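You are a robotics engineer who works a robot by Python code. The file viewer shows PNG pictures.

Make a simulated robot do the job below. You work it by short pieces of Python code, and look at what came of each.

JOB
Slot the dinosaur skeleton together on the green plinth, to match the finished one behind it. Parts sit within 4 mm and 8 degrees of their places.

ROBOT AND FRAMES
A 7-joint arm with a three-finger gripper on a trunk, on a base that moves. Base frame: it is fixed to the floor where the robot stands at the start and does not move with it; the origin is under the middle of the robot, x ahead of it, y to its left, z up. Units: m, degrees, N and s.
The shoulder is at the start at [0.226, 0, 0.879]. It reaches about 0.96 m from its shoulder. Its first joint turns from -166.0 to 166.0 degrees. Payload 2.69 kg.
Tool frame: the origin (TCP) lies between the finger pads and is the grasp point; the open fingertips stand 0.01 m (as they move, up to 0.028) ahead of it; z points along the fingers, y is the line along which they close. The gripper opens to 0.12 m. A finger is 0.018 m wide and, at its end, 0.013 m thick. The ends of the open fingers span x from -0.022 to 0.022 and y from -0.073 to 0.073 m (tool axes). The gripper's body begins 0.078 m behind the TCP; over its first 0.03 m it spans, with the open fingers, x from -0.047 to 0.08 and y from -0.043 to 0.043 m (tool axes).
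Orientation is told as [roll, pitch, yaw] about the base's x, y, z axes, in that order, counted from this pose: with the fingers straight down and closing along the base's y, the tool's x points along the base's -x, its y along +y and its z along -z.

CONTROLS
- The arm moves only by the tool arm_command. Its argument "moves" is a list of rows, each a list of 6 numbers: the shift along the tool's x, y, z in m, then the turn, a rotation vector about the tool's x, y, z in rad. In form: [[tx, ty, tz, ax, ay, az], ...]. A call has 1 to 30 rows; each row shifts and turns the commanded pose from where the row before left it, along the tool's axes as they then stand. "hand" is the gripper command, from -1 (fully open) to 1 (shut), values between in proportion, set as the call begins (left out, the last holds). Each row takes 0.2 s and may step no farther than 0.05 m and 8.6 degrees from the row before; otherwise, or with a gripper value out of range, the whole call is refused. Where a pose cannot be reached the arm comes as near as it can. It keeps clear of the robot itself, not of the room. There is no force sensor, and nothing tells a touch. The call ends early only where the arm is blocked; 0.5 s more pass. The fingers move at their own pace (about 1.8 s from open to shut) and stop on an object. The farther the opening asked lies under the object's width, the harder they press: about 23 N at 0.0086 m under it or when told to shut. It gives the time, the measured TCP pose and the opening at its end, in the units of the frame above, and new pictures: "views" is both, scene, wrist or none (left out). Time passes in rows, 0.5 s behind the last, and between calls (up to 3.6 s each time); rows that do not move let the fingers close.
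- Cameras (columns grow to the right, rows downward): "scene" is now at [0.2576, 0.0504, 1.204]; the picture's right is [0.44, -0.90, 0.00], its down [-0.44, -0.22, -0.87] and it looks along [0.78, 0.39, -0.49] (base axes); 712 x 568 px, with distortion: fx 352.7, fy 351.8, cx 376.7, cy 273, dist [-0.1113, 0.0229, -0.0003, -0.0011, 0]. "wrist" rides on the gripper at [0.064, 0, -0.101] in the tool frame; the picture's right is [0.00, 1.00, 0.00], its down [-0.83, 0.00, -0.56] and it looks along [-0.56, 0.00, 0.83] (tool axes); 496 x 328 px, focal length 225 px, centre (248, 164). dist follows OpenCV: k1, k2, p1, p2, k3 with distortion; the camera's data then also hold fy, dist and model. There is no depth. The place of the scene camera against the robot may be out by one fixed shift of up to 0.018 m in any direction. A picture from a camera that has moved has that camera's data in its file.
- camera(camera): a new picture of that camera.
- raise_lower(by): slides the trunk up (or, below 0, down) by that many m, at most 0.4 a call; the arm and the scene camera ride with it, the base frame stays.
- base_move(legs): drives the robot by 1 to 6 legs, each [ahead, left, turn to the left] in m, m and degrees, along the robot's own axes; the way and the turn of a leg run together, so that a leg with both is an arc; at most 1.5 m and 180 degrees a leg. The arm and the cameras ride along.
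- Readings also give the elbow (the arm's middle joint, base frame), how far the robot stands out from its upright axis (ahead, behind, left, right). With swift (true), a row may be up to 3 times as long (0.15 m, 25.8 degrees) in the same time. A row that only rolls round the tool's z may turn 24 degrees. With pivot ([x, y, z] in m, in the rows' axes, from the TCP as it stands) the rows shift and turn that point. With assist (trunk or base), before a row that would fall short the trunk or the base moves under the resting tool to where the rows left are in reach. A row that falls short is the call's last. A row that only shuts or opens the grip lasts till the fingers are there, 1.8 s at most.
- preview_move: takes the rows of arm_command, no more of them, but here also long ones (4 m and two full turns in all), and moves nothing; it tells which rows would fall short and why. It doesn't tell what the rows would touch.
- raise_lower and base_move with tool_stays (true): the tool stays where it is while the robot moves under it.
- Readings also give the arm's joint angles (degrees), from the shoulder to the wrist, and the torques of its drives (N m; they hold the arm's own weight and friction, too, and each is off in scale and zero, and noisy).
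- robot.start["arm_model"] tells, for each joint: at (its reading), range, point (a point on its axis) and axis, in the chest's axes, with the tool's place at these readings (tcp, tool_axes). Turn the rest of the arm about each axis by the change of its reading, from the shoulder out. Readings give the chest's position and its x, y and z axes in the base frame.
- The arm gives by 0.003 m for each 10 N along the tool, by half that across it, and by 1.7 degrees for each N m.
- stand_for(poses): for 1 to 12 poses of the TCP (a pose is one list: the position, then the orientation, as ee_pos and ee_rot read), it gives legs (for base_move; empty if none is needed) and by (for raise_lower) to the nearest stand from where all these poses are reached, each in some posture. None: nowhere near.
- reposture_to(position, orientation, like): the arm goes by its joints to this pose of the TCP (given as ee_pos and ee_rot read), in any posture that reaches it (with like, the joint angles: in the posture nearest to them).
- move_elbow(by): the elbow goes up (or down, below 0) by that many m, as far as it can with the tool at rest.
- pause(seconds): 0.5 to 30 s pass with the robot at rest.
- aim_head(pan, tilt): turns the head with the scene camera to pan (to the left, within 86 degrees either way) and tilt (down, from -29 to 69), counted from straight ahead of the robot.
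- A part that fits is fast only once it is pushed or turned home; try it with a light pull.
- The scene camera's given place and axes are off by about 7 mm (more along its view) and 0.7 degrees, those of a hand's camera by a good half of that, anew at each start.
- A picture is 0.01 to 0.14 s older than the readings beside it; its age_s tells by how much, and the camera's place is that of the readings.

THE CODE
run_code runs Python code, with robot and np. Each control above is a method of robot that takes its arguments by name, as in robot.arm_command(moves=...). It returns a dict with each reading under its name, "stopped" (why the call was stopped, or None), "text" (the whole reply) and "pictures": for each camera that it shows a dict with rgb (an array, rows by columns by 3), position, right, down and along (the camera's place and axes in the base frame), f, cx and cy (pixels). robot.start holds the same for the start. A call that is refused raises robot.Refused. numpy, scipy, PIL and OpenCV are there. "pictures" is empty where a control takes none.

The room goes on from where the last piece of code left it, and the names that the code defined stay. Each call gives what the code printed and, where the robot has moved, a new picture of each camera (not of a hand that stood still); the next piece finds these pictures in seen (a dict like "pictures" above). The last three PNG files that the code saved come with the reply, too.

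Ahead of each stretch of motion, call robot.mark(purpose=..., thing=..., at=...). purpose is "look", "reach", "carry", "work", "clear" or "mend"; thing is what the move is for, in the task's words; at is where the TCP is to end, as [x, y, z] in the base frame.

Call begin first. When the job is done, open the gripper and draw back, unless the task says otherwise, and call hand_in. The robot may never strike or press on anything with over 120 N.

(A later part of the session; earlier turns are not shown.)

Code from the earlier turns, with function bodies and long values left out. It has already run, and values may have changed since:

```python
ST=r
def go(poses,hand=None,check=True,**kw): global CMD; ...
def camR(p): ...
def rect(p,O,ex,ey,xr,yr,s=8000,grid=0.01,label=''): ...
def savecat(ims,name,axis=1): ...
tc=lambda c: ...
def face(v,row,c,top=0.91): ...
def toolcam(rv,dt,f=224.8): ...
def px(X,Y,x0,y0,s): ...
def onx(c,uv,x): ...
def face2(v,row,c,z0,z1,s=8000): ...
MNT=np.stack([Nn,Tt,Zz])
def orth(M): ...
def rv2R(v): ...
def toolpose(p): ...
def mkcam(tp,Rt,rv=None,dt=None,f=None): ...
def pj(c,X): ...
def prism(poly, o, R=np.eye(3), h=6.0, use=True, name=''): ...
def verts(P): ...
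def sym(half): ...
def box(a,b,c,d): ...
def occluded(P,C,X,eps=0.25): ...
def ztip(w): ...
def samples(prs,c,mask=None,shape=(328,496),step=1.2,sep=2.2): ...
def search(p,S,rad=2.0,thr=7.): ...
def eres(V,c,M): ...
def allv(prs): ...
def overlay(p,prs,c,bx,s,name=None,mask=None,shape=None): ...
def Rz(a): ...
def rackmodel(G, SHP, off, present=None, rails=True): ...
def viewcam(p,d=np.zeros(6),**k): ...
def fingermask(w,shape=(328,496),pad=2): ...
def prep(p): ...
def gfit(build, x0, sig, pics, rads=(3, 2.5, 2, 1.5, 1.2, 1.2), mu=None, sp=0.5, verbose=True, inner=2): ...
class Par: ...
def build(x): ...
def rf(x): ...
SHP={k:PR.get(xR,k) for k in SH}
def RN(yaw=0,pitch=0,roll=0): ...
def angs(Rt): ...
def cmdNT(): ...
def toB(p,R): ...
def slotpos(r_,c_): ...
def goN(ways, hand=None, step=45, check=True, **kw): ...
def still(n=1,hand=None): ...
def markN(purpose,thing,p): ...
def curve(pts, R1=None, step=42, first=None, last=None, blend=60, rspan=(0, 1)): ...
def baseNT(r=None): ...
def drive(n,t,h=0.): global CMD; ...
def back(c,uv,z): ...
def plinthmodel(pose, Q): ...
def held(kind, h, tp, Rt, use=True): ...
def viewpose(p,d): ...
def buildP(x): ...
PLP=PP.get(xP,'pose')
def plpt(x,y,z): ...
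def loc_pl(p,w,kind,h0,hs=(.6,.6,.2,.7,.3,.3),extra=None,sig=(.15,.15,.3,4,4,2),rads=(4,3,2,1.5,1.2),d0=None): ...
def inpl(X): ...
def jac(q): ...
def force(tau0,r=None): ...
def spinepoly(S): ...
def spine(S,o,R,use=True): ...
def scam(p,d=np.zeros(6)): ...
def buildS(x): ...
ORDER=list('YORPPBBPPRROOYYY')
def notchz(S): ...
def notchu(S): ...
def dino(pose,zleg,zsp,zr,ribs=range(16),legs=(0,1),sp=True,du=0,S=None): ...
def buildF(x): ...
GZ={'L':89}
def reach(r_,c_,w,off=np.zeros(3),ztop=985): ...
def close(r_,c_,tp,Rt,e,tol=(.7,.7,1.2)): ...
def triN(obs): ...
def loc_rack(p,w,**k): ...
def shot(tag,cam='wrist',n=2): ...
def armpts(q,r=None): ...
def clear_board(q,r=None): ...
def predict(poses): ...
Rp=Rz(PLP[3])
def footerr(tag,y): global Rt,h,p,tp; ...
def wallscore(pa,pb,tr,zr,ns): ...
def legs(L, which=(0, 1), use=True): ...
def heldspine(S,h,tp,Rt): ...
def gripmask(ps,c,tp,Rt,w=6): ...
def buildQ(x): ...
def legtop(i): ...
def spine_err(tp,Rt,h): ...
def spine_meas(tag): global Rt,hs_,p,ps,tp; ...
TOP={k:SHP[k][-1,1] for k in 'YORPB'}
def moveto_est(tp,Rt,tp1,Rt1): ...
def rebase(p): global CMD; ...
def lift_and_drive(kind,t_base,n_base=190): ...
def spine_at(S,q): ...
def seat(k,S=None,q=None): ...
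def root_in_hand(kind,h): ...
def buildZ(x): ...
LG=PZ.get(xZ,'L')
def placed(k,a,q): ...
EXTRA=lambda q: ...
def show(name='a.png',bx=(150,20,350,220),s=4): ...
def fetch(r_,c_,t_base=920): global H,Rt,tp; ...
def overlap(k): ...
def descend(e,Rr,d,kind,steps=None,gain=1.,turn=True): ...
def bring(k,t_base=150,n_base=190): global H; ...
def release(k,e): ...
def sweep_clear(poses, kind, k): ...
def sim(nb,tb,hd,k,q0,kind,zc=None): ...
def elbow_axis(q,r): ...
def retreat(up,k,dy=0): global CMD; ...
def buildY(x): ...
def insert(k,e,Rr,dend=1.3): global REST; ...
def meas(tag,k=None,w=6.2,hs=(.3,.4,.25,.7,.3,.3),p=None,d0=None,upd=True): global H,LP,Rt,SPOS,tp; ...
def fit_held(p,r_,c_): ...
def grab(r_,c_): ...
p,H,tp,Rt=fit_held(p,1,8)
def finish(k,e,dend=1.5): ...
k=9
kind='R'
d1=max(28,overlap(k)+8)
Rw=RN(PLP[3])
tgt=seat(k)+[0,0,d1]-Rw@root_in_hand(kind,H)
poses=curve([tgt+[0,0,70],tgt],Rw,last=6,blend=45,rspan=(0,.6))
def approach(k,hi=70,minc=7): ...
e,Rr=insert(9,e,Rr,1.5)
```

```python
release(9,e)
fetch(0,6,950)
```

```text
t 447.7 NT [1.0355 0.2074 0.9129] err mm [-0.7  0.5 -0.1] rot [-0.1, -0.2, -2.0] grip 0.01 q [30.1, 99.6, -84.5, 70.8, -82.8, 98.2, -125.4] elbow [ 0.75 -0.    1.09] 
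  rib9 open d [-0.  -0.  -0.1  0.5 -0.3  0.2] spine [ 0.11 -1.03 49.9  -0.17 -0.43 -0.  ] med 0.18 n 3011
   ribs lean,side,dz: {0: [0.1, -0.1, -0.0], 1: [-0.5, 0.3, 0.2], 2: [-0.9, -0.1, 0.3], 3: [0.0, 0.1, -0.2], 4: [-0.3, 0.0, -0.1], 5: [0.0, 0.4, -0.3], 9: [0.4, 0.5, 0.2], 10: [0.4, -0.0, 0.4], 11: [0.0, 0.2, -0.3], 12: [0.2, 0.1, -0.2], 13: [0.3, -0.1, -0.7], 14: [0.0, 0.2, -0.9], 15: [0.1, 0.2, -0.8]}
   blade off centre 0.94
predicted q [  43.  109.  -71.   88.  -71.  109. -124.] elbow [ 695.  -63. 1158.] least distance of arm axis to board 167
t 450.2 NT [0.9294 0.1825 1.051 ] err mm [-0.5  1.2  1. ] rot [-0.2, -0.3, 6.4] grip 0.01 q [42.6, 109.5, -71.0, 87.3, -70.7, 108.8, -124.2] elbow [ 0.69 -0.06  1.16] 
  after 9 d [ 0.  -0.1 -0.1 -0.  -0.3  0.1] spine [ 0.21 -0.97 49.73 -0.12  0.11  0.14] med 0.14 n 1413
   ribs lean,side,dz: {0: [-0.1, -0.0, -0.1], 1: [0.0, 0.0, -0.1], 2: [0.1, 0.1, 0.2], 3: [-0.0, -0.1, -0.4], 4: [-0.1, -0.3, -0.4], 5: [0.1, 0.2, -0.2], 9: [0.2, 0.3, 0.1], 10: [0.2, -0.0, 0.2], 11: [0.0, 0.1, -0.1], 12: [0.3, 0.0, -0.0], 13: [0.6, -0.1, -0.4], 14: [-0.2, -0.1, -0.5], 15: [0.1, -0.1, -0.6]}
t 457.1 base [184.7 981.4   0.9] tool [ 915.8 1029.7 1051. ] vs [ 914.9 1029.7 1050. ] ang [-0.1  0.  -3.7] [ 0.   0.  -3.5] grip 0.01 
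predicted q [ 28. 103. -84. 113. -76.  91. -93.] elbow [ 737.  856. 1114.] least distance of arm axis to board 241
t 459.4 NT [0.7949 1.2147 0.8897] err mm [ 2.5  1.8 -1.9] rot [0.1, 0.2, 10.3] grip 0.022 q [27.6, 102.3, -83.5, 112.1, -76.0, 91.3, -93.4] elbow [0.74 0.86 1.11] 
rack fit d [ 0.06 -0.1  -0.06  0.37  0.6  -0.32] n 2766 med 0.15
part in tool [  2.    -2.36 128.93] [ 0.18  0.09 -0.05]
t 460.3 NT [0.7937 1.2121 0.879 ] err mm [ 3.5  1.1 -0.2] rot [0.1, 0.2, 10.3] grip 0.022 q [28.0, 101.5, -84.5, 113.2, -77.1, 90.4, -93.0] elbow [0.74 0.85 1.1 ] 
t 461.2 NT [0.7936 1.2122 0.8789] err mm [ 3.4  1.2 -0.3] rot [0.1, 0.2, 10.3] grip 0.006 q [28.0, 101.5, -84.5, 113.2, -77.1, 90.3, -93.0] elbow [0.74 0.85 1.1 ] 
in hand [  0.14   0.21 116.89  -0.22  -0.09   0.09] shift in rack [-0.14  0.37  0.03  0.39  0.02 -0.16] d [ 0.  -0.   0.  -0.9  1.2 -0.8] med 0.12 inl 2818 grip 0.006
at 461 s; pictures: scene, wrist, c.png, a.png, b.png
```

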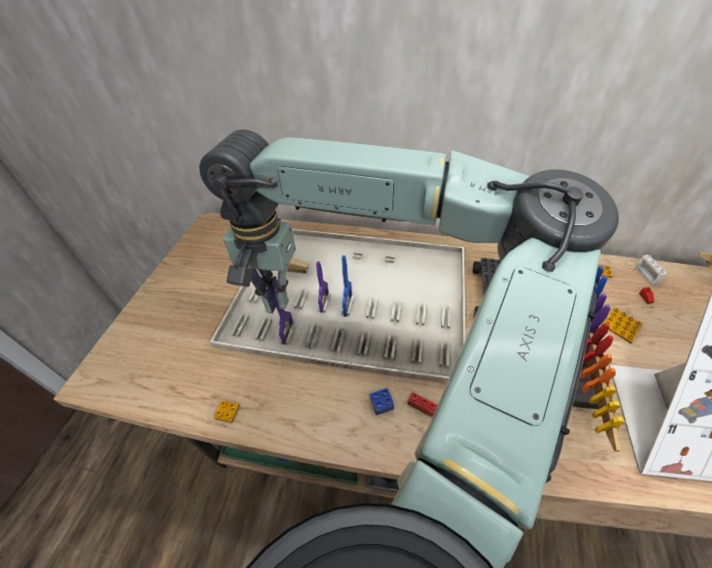

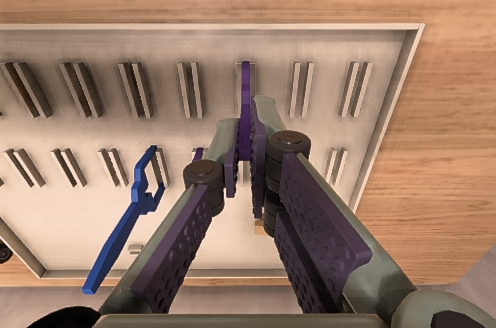

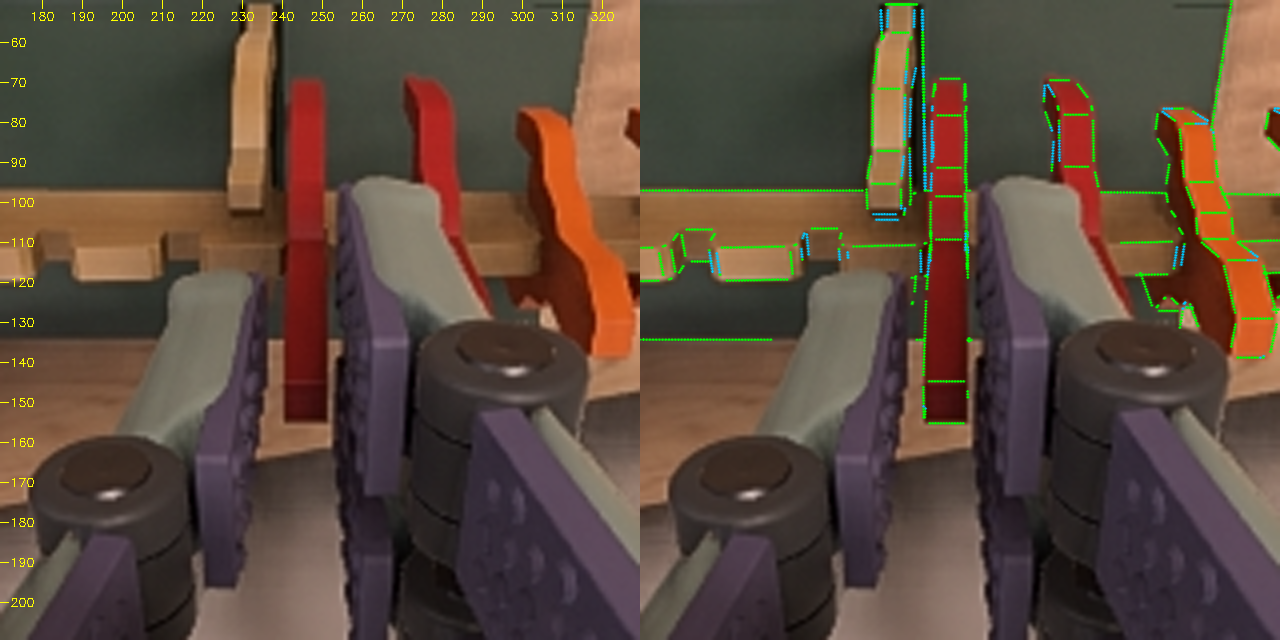

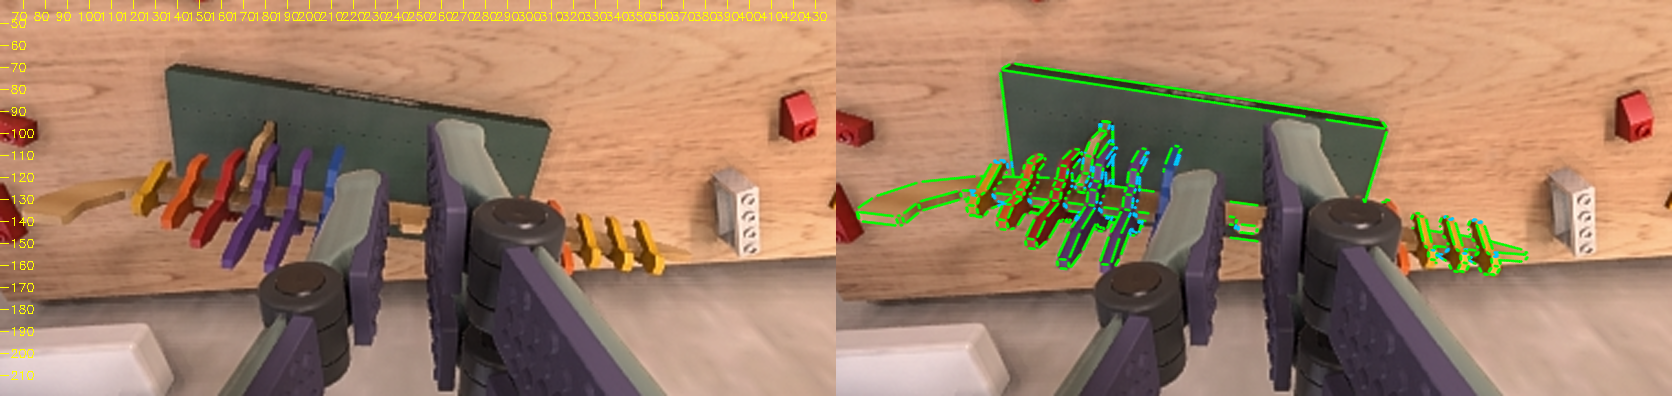

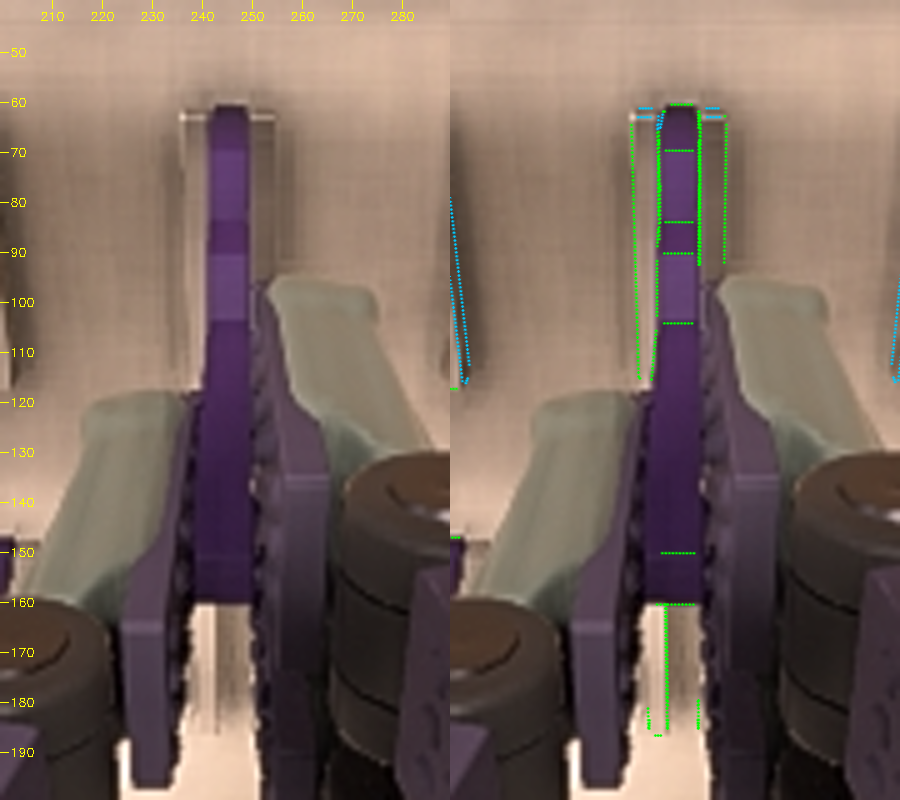

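```python
e,Rr=bring(8,145,195)
e,Rr=insert(8,e,Rr,1.4)
show()
```

```text
t 463.9 NT [0.9256 1.0281 1.0948] err mm [1.  1.6 0.3] rot [0.1, 0.2, 10.4] grip 0.006 q [39.4, 111.4, -68.3, 79.4, -70.9, 114.0, -130.5] elbow [0.69 0.8  1.17] 
t 470.8 base [194.8 138.8   0.6] tool [ 940.5  180.5 1093.6] vs [ 937.5  178.1 1094.5] ang [ 0.1  0.2 -0.8] [-0.    0.   -0.63] grip 0.006 
  carry d [ 0.  -0.   0.   0.8  0.3 -0.2] spine [ 0.32 -0.85 49.64 -0.09  0.15  0.13] med 0.14 n 1425
   ribs lean,side,dz: {9: [0.1, 0.1, 0.1], 10: [0.1, -0.0, 0.1]}
   root-seat [-88.58 -26.48 170.15] lean [ 0.33 -0.08 11.6 ] hand [  0.18   0.25 116.88  -0.13  -0.06   0.07]
sweep clearance 5.3
predicted q [  33.   99.  -82.   72.  -84.  100. -127.] elbow [ 741.  -19. 1092.] least distance of arm axis to board 177
t 472.4 NT [1.0319 0.1868 0.9552] err mm [0.6 0.4 2.8] rot [0.1, 0.1, -2.0] grip 0.006 q [31.6, 101.5, -81.0, 69.7, -82.0, 102.3, -127.1] elbow [ 0.74 -0.01  1.11] 
overlap with neighbour 9.2 board 186
  rib8 over d [ 0.   0.1 -0.1  0.3  0.1  0.4] spine [ 0.54 -0.84 49.78 -0.17 -0.1   0.06] med 0.14 n 3331
   ribs lean,side,dz: {9: [0.1, 0.3, -0.1], 10: [0.0, 0.0, 0.3]}
   root-seat [-0.06  0.57 29.12] lean [ 0.34  0.3  -0.17] hand [  0.21   0.19 116.87  -0.11  -0.03   0.07]
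t 473.4 NT [1.0307 0.1849 0.9394] err mm [-0.6 -1.  -0.3] rot [0.0, 0.1, -2.1] grip 0.006 q [32.3, 100.4, -81.6, 71.0, -82.6, 101.3, -126.8] elbow [ 0.74 -0.02  1.1 ] 
  rib8 mouth d [-0.1  0.2 -0.1  0.6 -0.9 -2. ] spine [ 0.65 -0.66 49.66 -0.22 -0.07  0.11] med 0.15 n 3623
   ribs lean,side,dz: {9: [0.3, 0.3, -0.3], 10: [0.1, 0.0, 0.6]}
   root-seat [-0.02 -1.77 14.93] lean [ 0.37  0.35 -0.14] hand [  0.24   0.34 116.87  -0.2   -0.02   0.04]
t 473.8 NT [1.0303 0.1861 0.9389] err mm [-1.3 -1.2 -0.9] rot [0.0, 0.1, -2.1] grip 0.006 q [32.2, 100.4, -81.6, 71.0, -82.6, 101.2, -126.7] elbow [ 0.74 -0.02  1.1 ] 
  rib8 mouth2 d [-0.   0.3  0.1  0.7  0.4 -0.6] spine [ 0.46 -0.49 49.7  -0.23 -0.35  0.22] med 0.16 n 3557
   ribs lean,side,dz: {9: [1.0, -0.1, -0.3], 10: [0.1, -0.2, 0.6]}
   root-seat [-0.19 -0.9  15.03] lean [ 0.43  0.64 -0.1 ] hand [  0.27   0.36 116.87  -0.21  -0.     0.01]
t 475.1 NT [1.0306 0.1868 0.9276] err mm [-1.2 -1.3  1.4] rot [0.1, 0.1, -2.1] grip 0.006 q [32.5, 99.5, -82.3, 71.8, -83.2, 100.2, -126.4] elbow [ 0.74 -0.02  1.09] 
  rib8 in d [-0.1  0.2  0.1  0.8  0.9 -0.7] spine [ 0.27 -0.34 49.73 -0.31  0.08  0.21] med 0.17 n 3817
   ribs lean,side,dz: {9: [0.2, -0.3, -0.3], 10: [0.1, -0.2, 0.6]}
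   root-seat [-0.14 -0.11  2.06] lean [ 0.39  0.14 -0.06] hand [  0.32   0.3  116.88  -0.17   0.01  -0.02]
   force [-0.3  0.3  0. ]
at 475 s; pictures: scene, wrist, a.png
```

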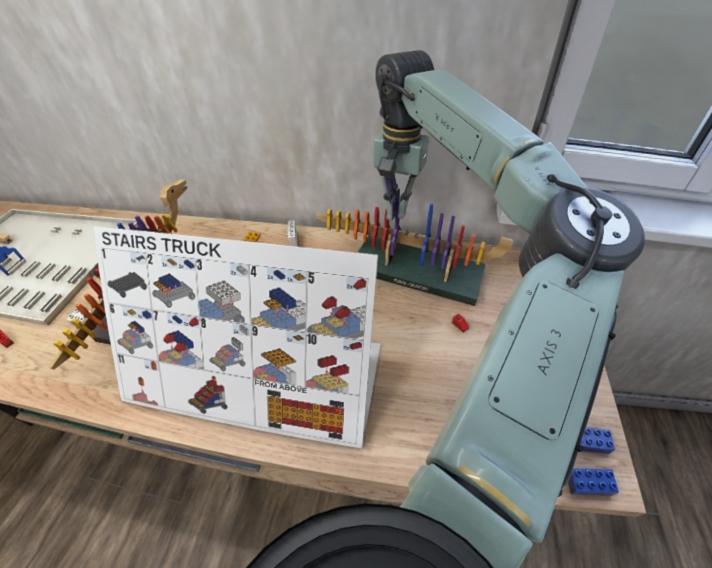

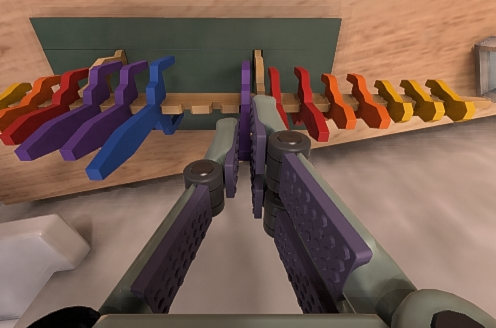

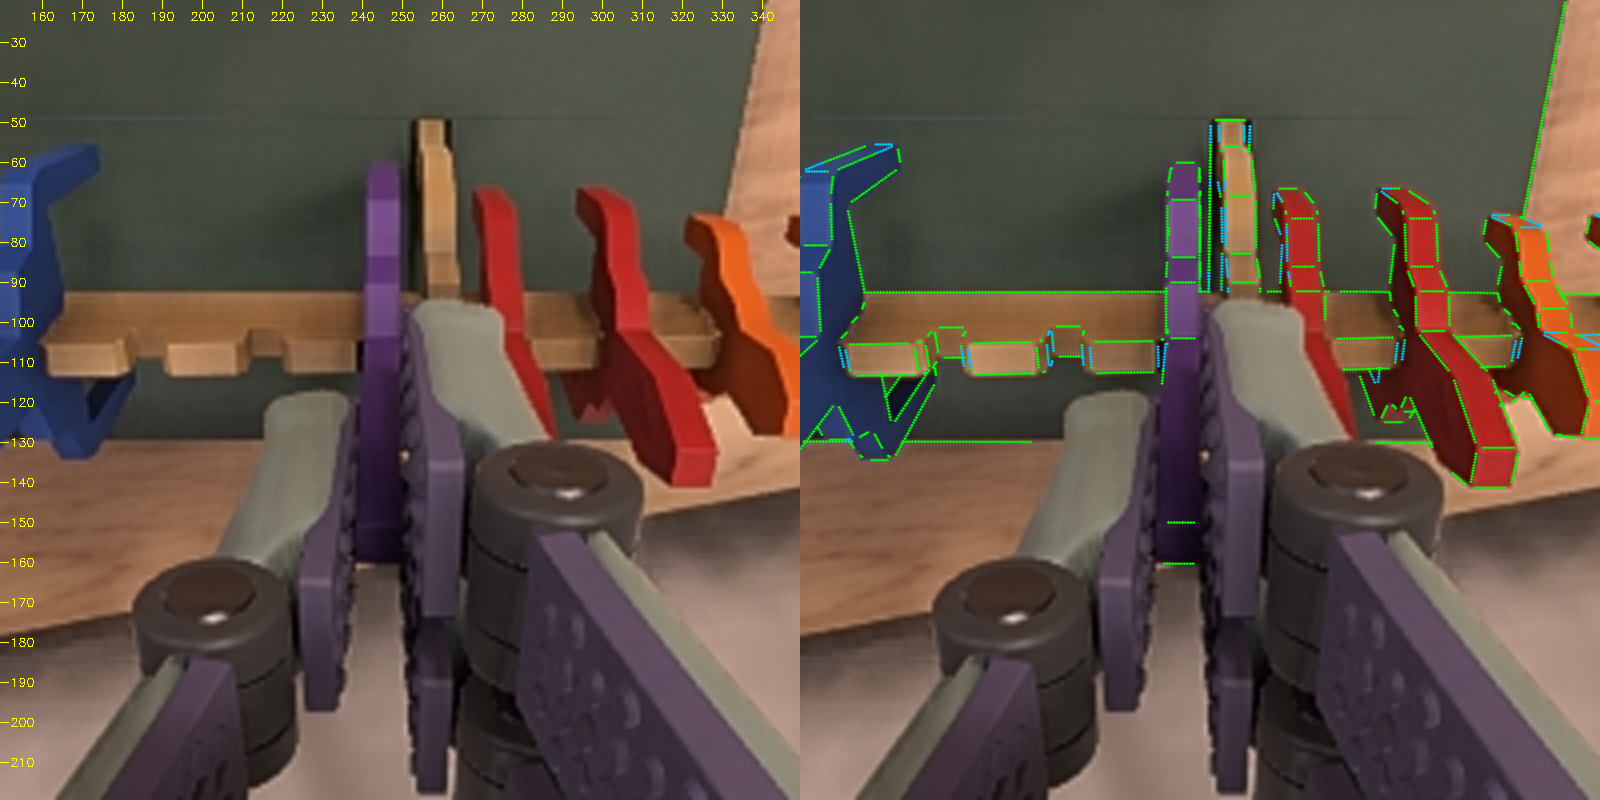

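```python
release(8,e)
fetch(1,5,950)
```

```text
t 475.7 NT [1.0306 0.1865 0.9276] err mm [-1.3 -1.6  1.4] rot [0.1, 0.1, -2.1] grip 0.0098 q [32.5, 99.5, -82.3, 71.8, -83.2, 100.2, -126.4] elbow [ 0.74 -0.02  1.09] 
  rib8 open d [-0.1  0.2  0.1  0.7  0.4 -0.6] spine [ 0.29 -0.55 49.74 -0.29  0.12  0.21] med 0.17 n 3835
   ribs lean,side,dz: {0: [-0.7, -0.9, -0.7], 1: [-1.2, -0.5, 0.2], 2: [-0.0, 0.1, 0.4], 3: [-0.1, -0.1, 0.0], 4: [-0.1, -0.2, 0.0], 5: [0.1, 0.0, -0.0], 8: [0.1, 0.1, -0.4], 9: [-0.6, -0.3, -0.4], 10: [0.2, -0.2, 0.5], 11: [0.2, -0.0, 0.0], 12: [0.3, -0.1, -0.1], 13: [-0.1, 0.1, -0.9], 14: [0.2, -0.2, -0.6], 15: [0.1, -0.2, -0.7]}
   blade off centre 0.92
predicted q [  42.  108.  -70.   87.  -72.  110. -124.] elbow [ 698.  -61. 1153.] least distance of arm axis to board 178
t 478.0 NT [0.9328 0.1818 1.0487] err mm [ 3.  -1.8 -1.3] rot [-0.2, -0.2, 6.3] grip 0.0098 q [43.1, 110.9, -72.9, 87.4, -69.2, 106.9, -124.7] elbow [ 0.69 -0.06  1.17] 
  after 8 d [ 0.  -0.   0.   1.2  0.8 -1. ] spine [ 0.22 -0.82 49.64 -0.14  0.16  0.15] med 0.13 n 1421
   ribs lean,side,dz: {0: [-0.1, -0.4, -0.3], 1: [-0.2, -0.2, -0.1], 2: [0.1, 0.0, 0.3], 3: [-0.0, -0.2, -0.2], 4: [-0.1, -0.2, -0.1], 5: [0.0, 0.0, -0.0], 8: [0.4, 0.1, -0.2], 9: [-0.3, -0.2, -0.2], 10: [0.1, -0.1, 0.3], 11: [0.2, 0.0, -0.0], 12: [0.2, -0.1, -0.0], 13: [0.2, 0.0, -0.6], 14: [-0.0, -0.3, -0.4], 15: [0.3, -0.2, -0.5]}
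t 484.5 base [192.4 950.2   0.2] tool [ 928.5  994.1 1048.2] vs [ 925.7  995.2 1050. ] ang [-0.1  0.  -4.9] [-0.    0.   -4.25] grip 0.0098 
predicted q [  27.  102.  -86.  101.  -77.   92. -106.] elbow [ 748.  826. 1110.] least distance of arm axis to board 223
t 486.5 NT [0.8793 1.1637 0.8897] err mm [ 1.6 -0.  -1.9] rot [-0.2, 0.0, 10.5] grip 0.0219 q [26.7, 102.2, -85.9, 100.6, -77.3, 92.0, -105.4] elbow [0.75 0.83 1.11] 
rack fit d [ 0.1   0.01 -0.1   0.91  0.43 -0.84] n 2462 med 0.15
part in tool [  0.6    0.46 128.53] [-0.18  0.01  0.1 ]
t 487.3 NT [0.8781 1.1625 0.8793] err mm [ 1.  -1.3 -0.3] rot [-0.1, 0.1, 10.5] grip 0.0219 q [27.0, 101.4, -86.8, 101.3, -78.2, 91.1, -105.1] elbow [0.75 0.83 1.1 ] 
t 488.3 NT [0.8779 1.1625 0.879 ] err mm [ 0.9 -1.3 -0.6] rot [-0.1, 0.1, 10.5] grip 0.006 q [27.1, 101.4, -86.8, 101.4, -78.2, 91.0, -105.1] elbow [0.75 0.83 1.1 ] 
in hand [ -0.58   0.98 116.82  -0.68   0.11  -0.08] shift in rack [-0.1  -0.22  0.02  0.58  0.13  0.2 ] d [ 0.1 -0.  -0.1  0.6  0.  -0.4] med 0.14 inl 2272 grip 0.006
at 488 s; pictures: scene, wrist, c.png, a.png, b.png
```

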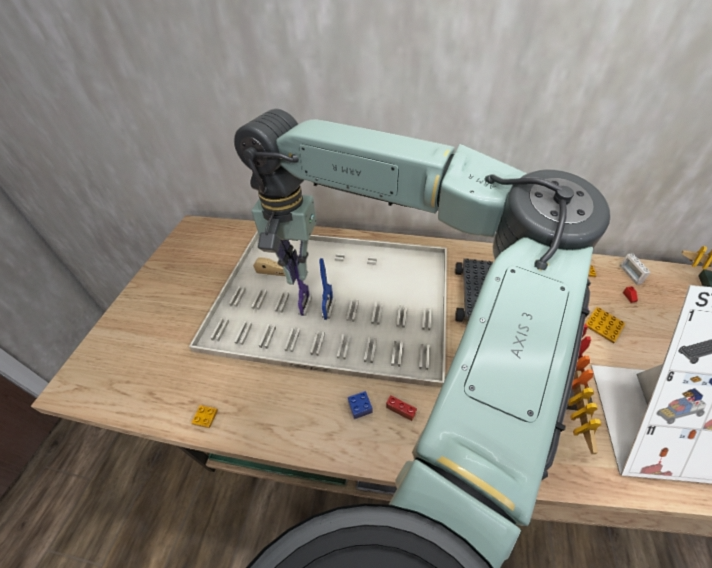

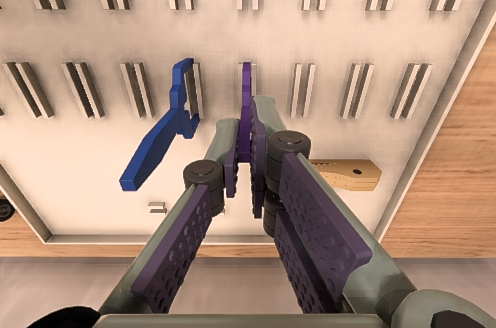

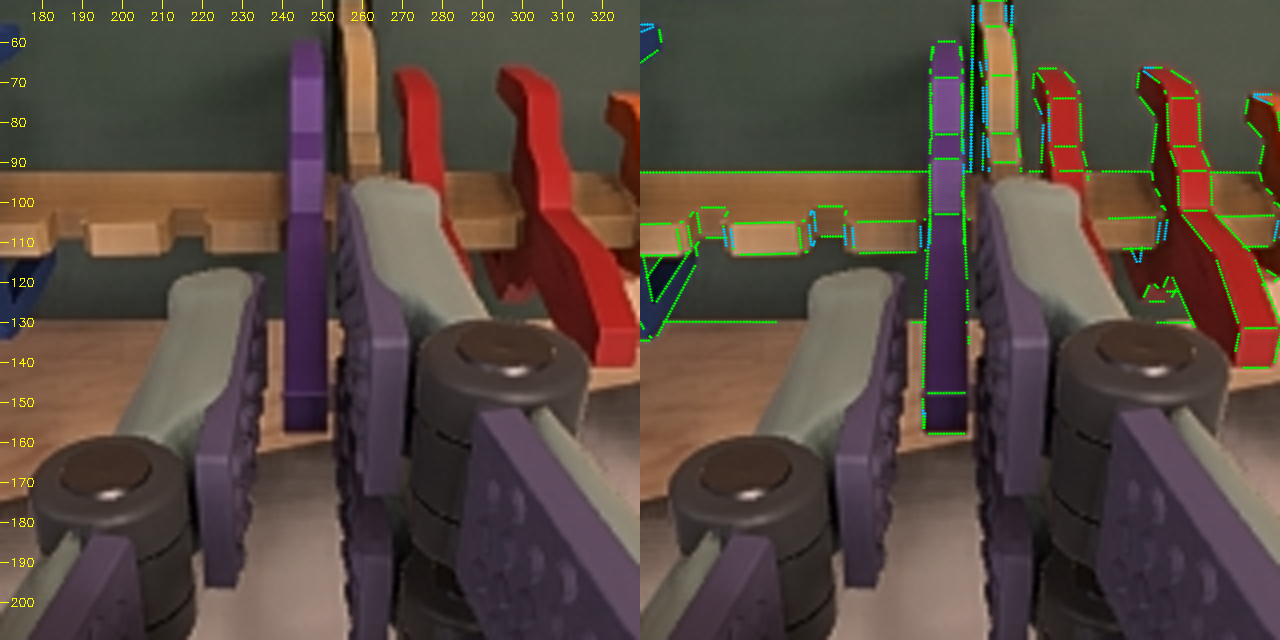

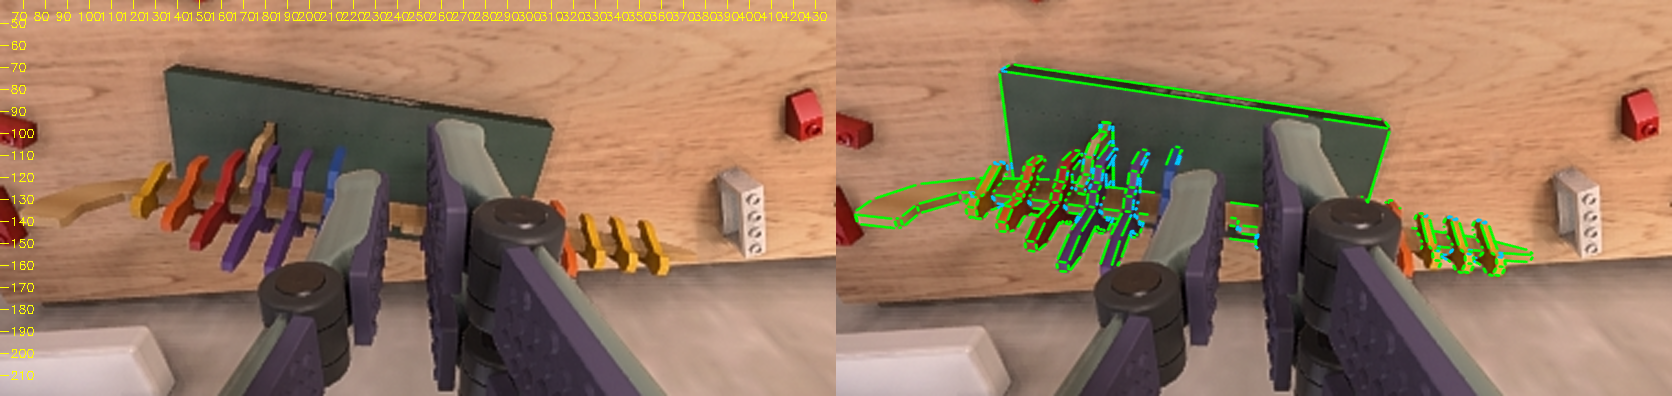

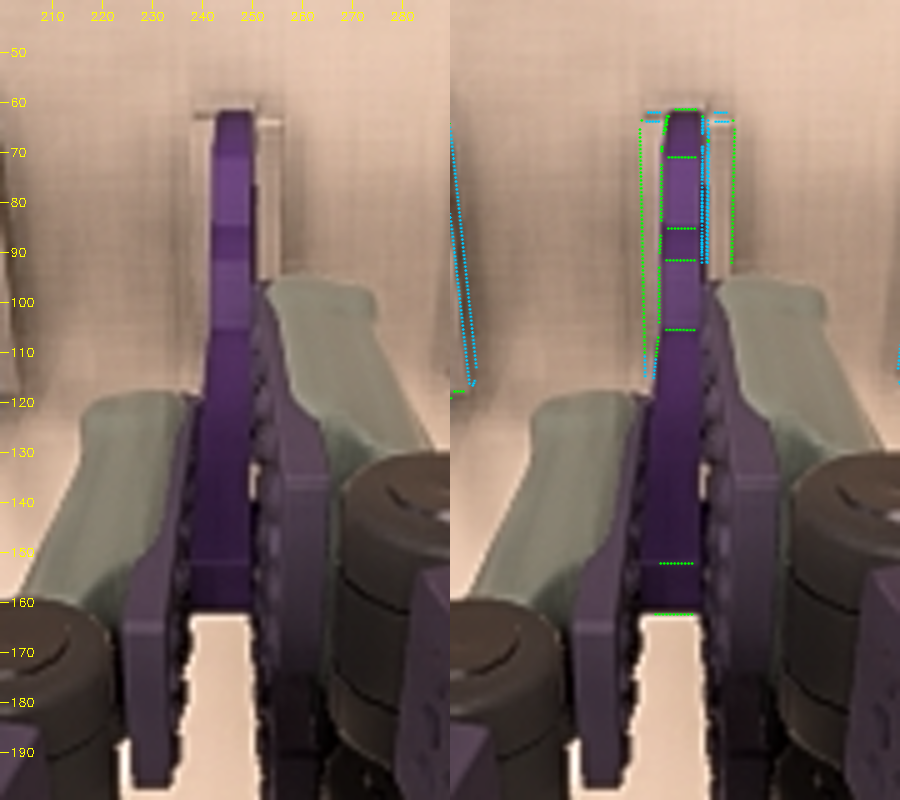

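```python
print(GZ,TOP)
e,Rr=bring(7,145,195)
e,Rr=insert(7,e,Rr,1.4)
show()
```

```text
{'L': 89, 'Y': np.float64(64.00617841083744), 'O': np.float64(78.58467010983654), 'R': np.float64(98.01885851863102), 'P': np.float64(116.47418329190049), 'B': np.float64(132.49881572892176)} {'Y': np.float64(47.56795169679374), 'O': np.float64(67.11883740799004), 'R': np.float64(91.70306111207928), 'P': np.float64(115.97584165825123), 'B': np.float64(138.05447946639242)}
t 490.8 NT [0.9307 0.9923 1.0955] err mm [-1.6 -2.7  1. ] rot [-0.1, 0.1, 10.6] grip 0.006 q [40.4, 113.2, -69.8, 80.5, -68.7, 112.4, -131.4] elbow [0.69 0.77 1.18] 
t 497.2 base [203.6 148.5   0.8] tool [ 939.8  192.  1095. ] vs [ 938.   195.2 1094.5] ang [-0.1  0.2  0.5] [0.   0.   0.61] grip 0.006 
  carry d [ 0.  -0.  -0.1  0.5  0.7  0.3] spine [ 0.23 -0.73 49.55 -0.11  0.08  0.16] med 0.13 n 1413
   ribs lean,side,dz: {5: [-0.1, -0.1, -0.2], 8: [0.2, 0.0, -0.1], 9: [-0.1, -0.1, -0.1]}
   root-seat [-91.95   7.45 170.59] lean [ 0.1  -0.   13.17] hand [ -0.54   0.43 116.82  -0.24   0.13  -0.11]
sweep clearance 14.1
predicted q [  37.  100.  -84.   75.  -81.   99. -128.] elbow [ 730.  -35. 1099.] least distance of arm axis to board 190
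t 498.9 NT [1.0253 0.1665 0.96  ] err mm [-0.3  1.4  1.2] rot [0.0, 0.0, -1.8] grip 0.006 q [36.6, 103.1, -81.7, 73.0, -79.6, 101.5, -128.4] elbow [ 0.73 -0.03  1.12] 
overlap with neighbour 26.0 board 200
  rib7 over d [ 0.   0.   0.1  0.1  0.3 -1. ] spine [ 0.1  -0.82 49.77 -0.23 -0.04  0.17] med 0.15 n 3024
   ribs lean,side,dz: {5: [0.1, -0.0, -0.2], 8: [-0.2, 0.1, -0.2], 9: [0.2, 0.5, -0.3]}
   root-seat [-1.19  1.33 34.4 ] lean [0.59 0.17 0.17] hand [ -0.51   0.46 116.82  -0.27   0.15  -0.12]
t 500.1 NT [1.0275 0.1656 0.9406] err mm [ 1.3  1.8 -0.3] rot [0.0, 0.0, -1.8] grip 0.006 q [37.1, 101.7, -82.6, 74.0, -80.5, 100.1, -128.2] elbow [ 0.73 -0.03  1.11] 
  rib7 mouth d [ 0.1  0.1  0.1  0.  -0.2 -0.5] spine [ 0.19 -0.87 49.74 -0.21  0.3   0.11] med 0.15 n 3797
   ribs lean,side,dz: {5: [0.1, -0.1, -0.3], 8: [0.3, 0.1, 0.1], 9: [0.2, 0.2, -0.3]}
   root-seat [ 0.63  0.16 16.22] lean [ 0.6  -0.    0.16] hand [ -0.48   0.45 116.83  -0.27   0.19  -0.13]
t 501.2 NT [1.0259 0.165  0.9256] err mm [ 0.2  1.2 -0.5] rot [0.0, 0.0, -2.0] grip 0.006 q [37.8, 100.5, -83.3, 75.8, -81.4, 98.7, -127.5] elbow [ 0.73 -0.04  1.1 ] 
  rib7 in d [-0.   0.1 -0.   0.3  1.8 -0.1] spine [-0.21 -1.33 49.87 -0.23 -0.58  0.29] med 0.17 n 3543
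   ribs lean,side,dz: {5: [0.1, 0.3, -0.3], 8: [0.2, 0.3, -0.3], 9: [0.3, 0.5, -0.0]}
   root-seat [-0.05 -0.07  0.29] lean [ 0.56  0.75 -0.04] hand [ -0.46   0.47 116.84  -0.27   0.2   -0.15]
   force [ 0.3 -0.3  0.7]
at 501 s; pictures: scene, wrist, a.png
```

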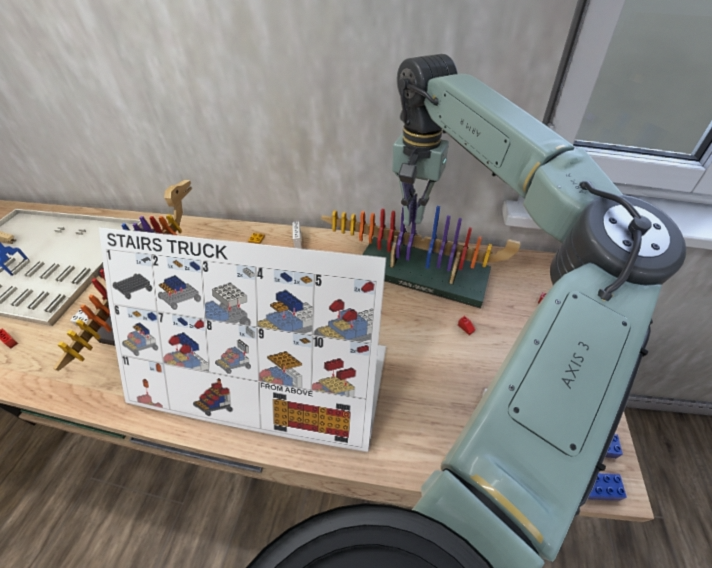

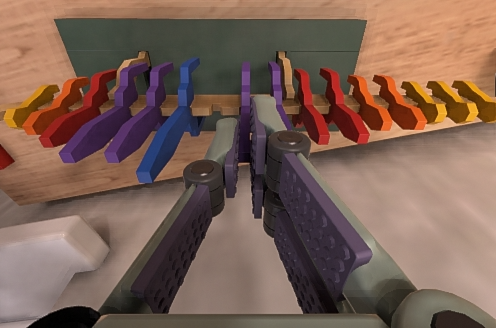

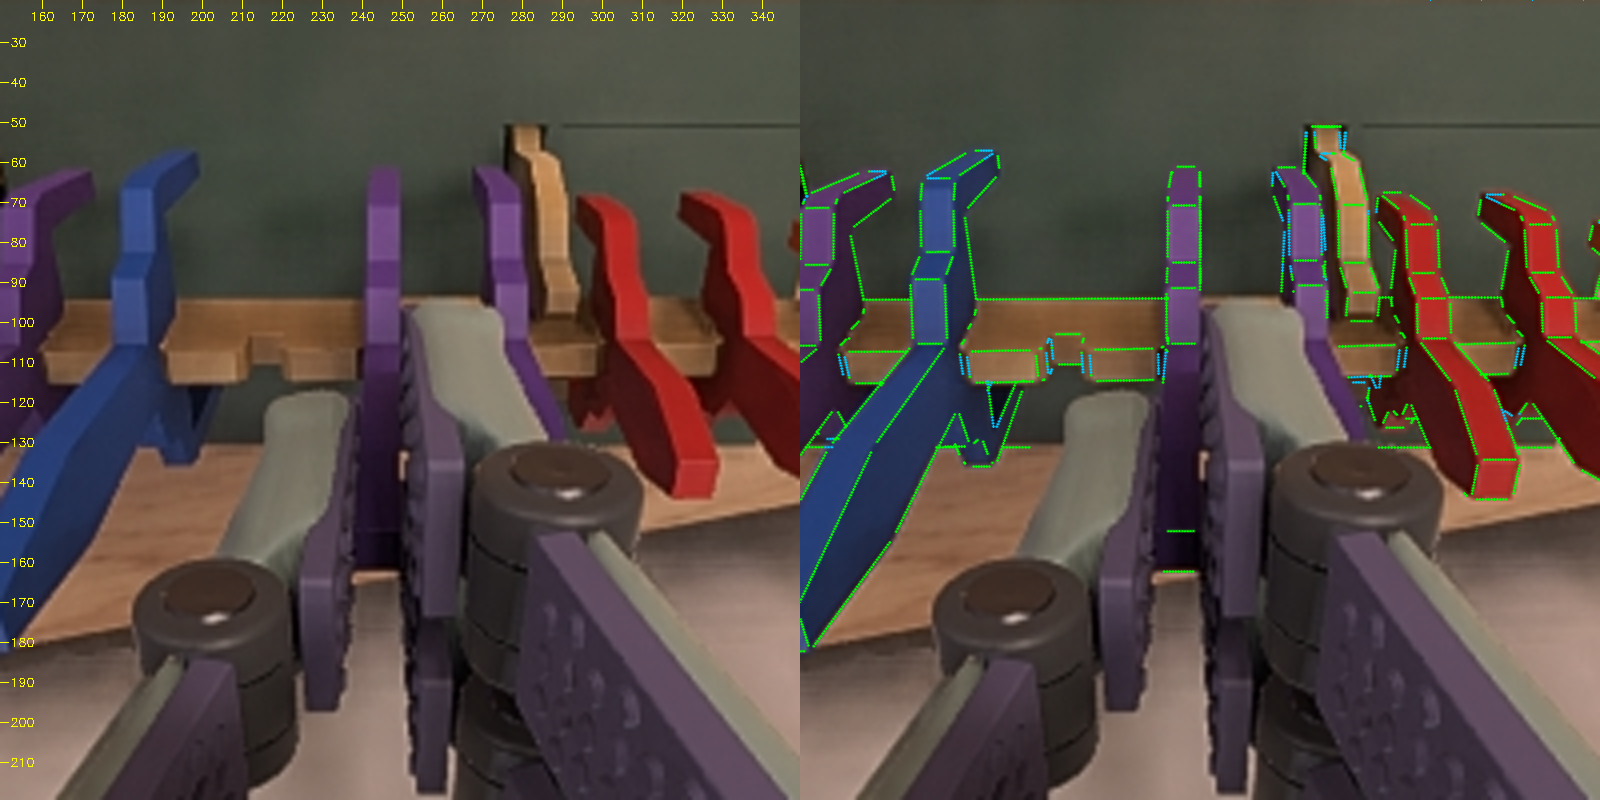

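```python
release(7,e)
GZ['B']=134.
fetch(1,4,940)
```

```text
t 502.0 NT [1.0256 0.1652 0.9257] err mm [-0.1  1.4 -0.4] rot [0.2, -0.1, -1.9] grip 0.01 q [37.8, 100.5, -83.3, 75.7, -81.3, 98.8, -127.6] elbow [ 0.73 -0.04  1.1 ] 
  rib7 open d [ 0.  -0.  -0.1 -0.2  1.6  0. ] spine [-0.29 -0.76 49.78 -0.22 -0.2   0.19] med 0.16 n 3622
   ribs lean,side,dz: {0: [-0.0, 0.2, -0.6], 1: [-0.1, 0.2, 0.0], 2: [-0.2, -0.0, 0.6], 3: [-0.0, 0.0, -0.0], 4: [-0.0, 0.0, -0.2], 5: [0.1, 0.3, -0.1], 7: [0.2, 0.2, -0.2], 8: [0.6, 0.2, -0.2], 9: [0.2, 0.8, -0.3], 10: [0.3, -0.3, 1.0], 11: [0.3, -0.1, 0.3], 12: [0.4, -0.1, 0.2], 13: [0.1, 0.2, -0.7], 14: [0.2, 0.0, -0.6], 15: [-0.4, 0.1, -0.5]}
   blade off centre 0.96
predicted q [  42.  110.  -72.   86.  -70.  108. -125.] elbow [ 699.  -48. 1163.] least distance of arm axis to board 192
t 504.3 NT [0.9374 0.1936 1.0509] err mm [-1.1 -0.2  0.9] rot [0.0, -0.2, 6.3] grip 0.01 q [42.5, 109.9, -72.0, 86.6, -70.3, 108.1, -124.6] elbow [ 0.7  -0.05  1.16] 
  after 7 d [ 0.1 -0.  -0.   0.6  0.9 -0.7] spine [-0.07 -0.83 49.71 -0.21  0.11  0.24] med 0.15 n 1630
   ribs lean,side,dz: {0: [-0.0, -0.3, -0.6], 1: [-0.1, -0.0, 0.0], 2: [0.1, -0.1, 0.3], 3: [0.2, -0.0, -0.3], 4: [0.1, -0.2, -0.2], 5: [0.1, 0.1, -0.1], 7: [0.1, 0.1, -0.1], 8: [0.1, -0.1, -0.2], 9: [0.1, 0.4, -0.2], 10: [0.2, -0.1, 0.5], 11: [0.2, -0.0, 0.2], 12: [0.2, -0.1, 0.2], 13: [-0.4, 0.0, -0.3], 14: [0.4, -0.1, -0.5], 15: [-0.0, -0.1, -0.4]}
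t 510.6 base [190.  936.4  -0.4] tool [ 929.9  971.7 1049.9] vs [ 930.5  971.3 1050. ] ang [ 0.   0.2 -5.3] [ 0.    0.   -5.11] grip 0.01 
predicted q [  31.  102.  -83.  102.  -77.   94. -108.] elbow [ 736.  784. 1109.] least distance of arm axis to board 199
t 512.5 NT [0.8784 1.113  0.909 ] err mm [ 0.7 -1.5 -0.1] rot [0.0, 0.2, 10.1] grip 0.022 q [30.8, 101.7, -82.7, 102.2, -76.9, 94.6, -107.3] elbow [0.74 0.78 1.11] 
rack fit d [-0.38 -0.08 -0.13  0.4   1.78  0.6 ] n 2205 med 0.23
part in tool [ -0.13   0.78 149.43] [-0.43  0.03 -0.25]
t 513.1 NT [0.8777 1.1143 0.8934] err mm [-0.   0.1 -0.3] rot [0.6, 0.1, 10.7] grip 0.022 q [31.2, 100.5, -83.7, 103.2, -78.0, 93.2, -107.5] elbow [0.74 0.78 1.1 ] 
t 514.3 NT [0.8777 1.1142 0.8935] err mm [-0.  -0.  -0.2] rot [0.6, 0.1, 10.7] grip 0.0061 q [31.2, 100.5, -83.7, 103.2, -78.0, 93.2, -107.5] elbow [0.74 0.78 1.1 ] 
in hand [ -0.93  -1.52 132.09   0.86   0.04   0.28] shift in rack [-0.23 -0.1   0.02 -0.33  0.19 -0.06] d [ 0.1 -0.1 -0.   0.7  1.  -1.5] med 0.12 inl 2377 grip 0.0061
at 514 s; pictures: scene, wrist, c.png, a.png, b.png
```

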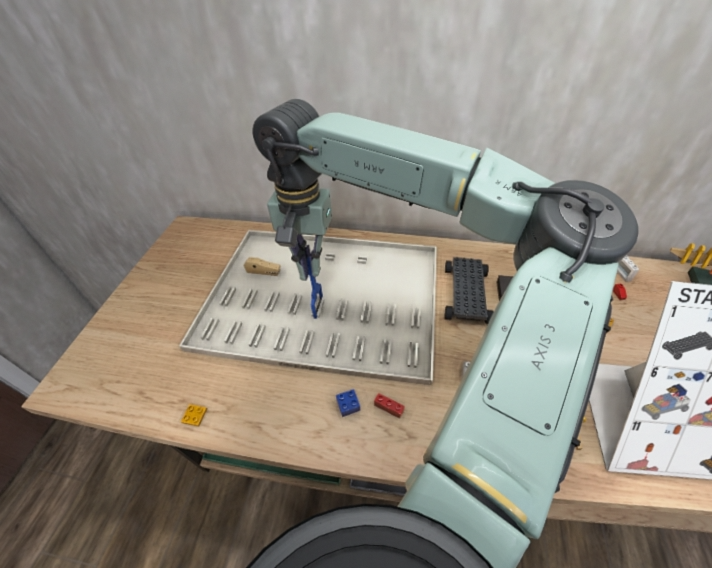

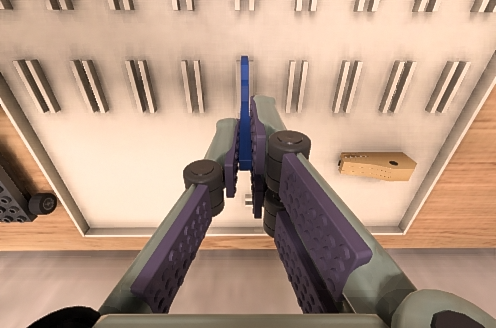

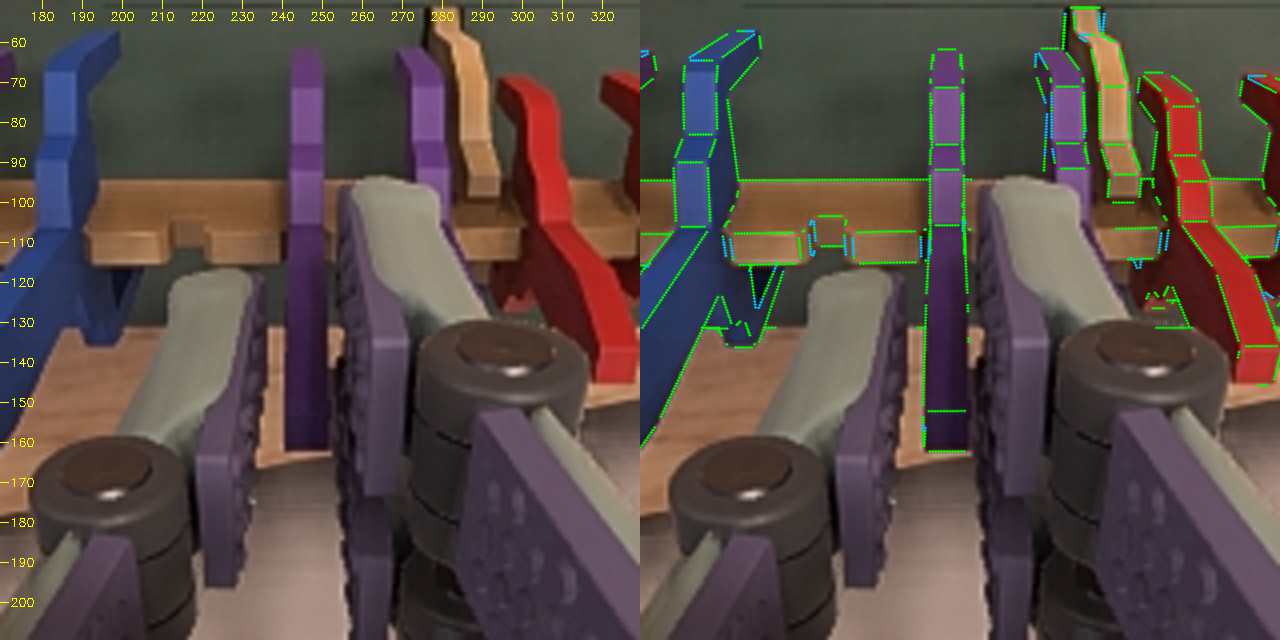

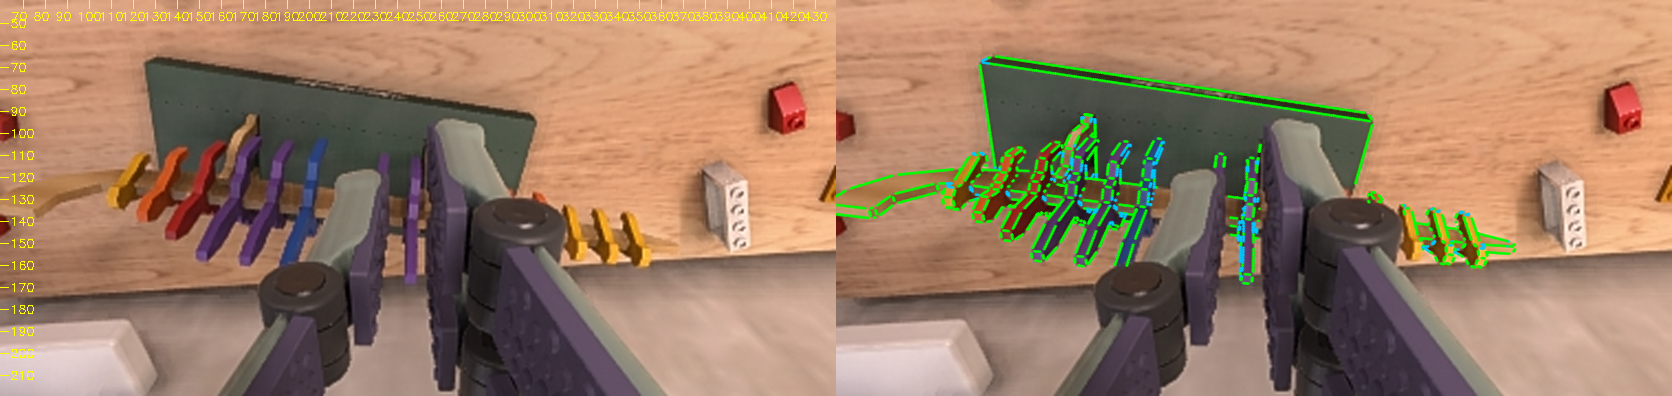

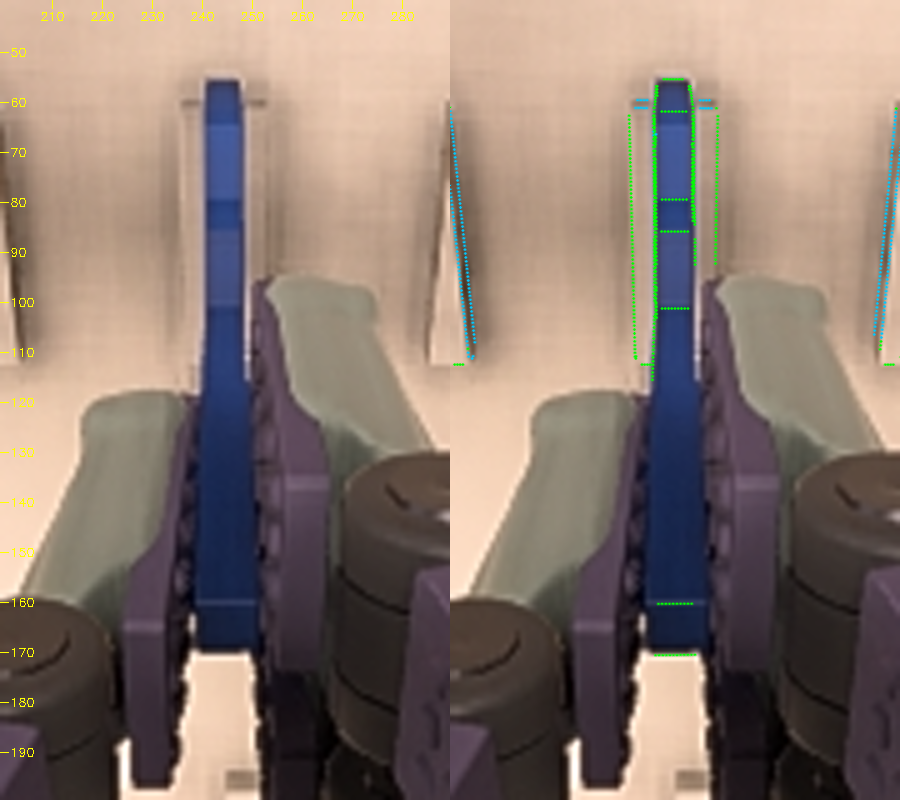

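```python
k=6;kind='B';markN("carry","blue rib to notch 7 of the spine",seat(k)+[0,0,GZ[kind]-SHP[kind][0,1]])
p=lift_and_drive(kind,145,195);H[1]*=.4;H[3]*=.4;meas('carry',k,p=p,hs=(.3,1.5,.25,1.0,.3,.3));assert 0.005<ST['grip_width']<0.007
d1=max(28,overlap(k)+8);Rw=RN(PLP[3]);tgt=seat(k)+[0,0,d1]-Rw@root_in_hand(kind,H)
print(d1,cmdNT()[0]-tgt)
for hi in (70,90,110,125):
    poses=curve([tgt+[0,0,hi],tgt],Rw,last=6,blend=45,rspan=(0,.6));print(hi,len(poses),round(sweep_clear(poses,kind,k),1))
```

```text
t 516.6 NT [0.928  0.9783 1.1127] err mm [-2.  -2.8  0.7] rot [0.6, 0.1, 10.7] grip 0.0061 q [38.4, 113.4, -67.7, 78.1, -68.9, 114.7, -131.3] elbow [0.69 0.76 1.19] 
t 523.0 base [199.9 185.4   0.6] tool [ 937.1  237.9 1113.3] vs [ 938.7  241.6 1112. ] ang [0.5 0.2 1. ] [ 0.43 -0.03  1.29] grip 0.0061 
  carry d [ 0.  -0.  -0.   0.3  0.6  0.2] spine [-0.   -0.82 49.61 -0.13  0.09  0.25] med 0.14 n 1521
   ribs lean,side,dz: {4: [0.0, -0.1, -0.2], 5: [0.1, 0.0, -0.2], 7: [-0.0, -0.2, -0.1], 8: [0.2, -0.1, -0.2]}
   root-seat [-103.3    74.7   179.43] lean [-0.14  0.04 13.15] hand [ -0.94  -1.42 132.09   0.75   0.     0.3 ]
41.89974017107869 [-84.2663  93.4665 137.132 ]
70 7 1.7
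90 7 11.7
110 7 15.2
125 8 15.2
at 523 s; pictures: scene, wrist
```

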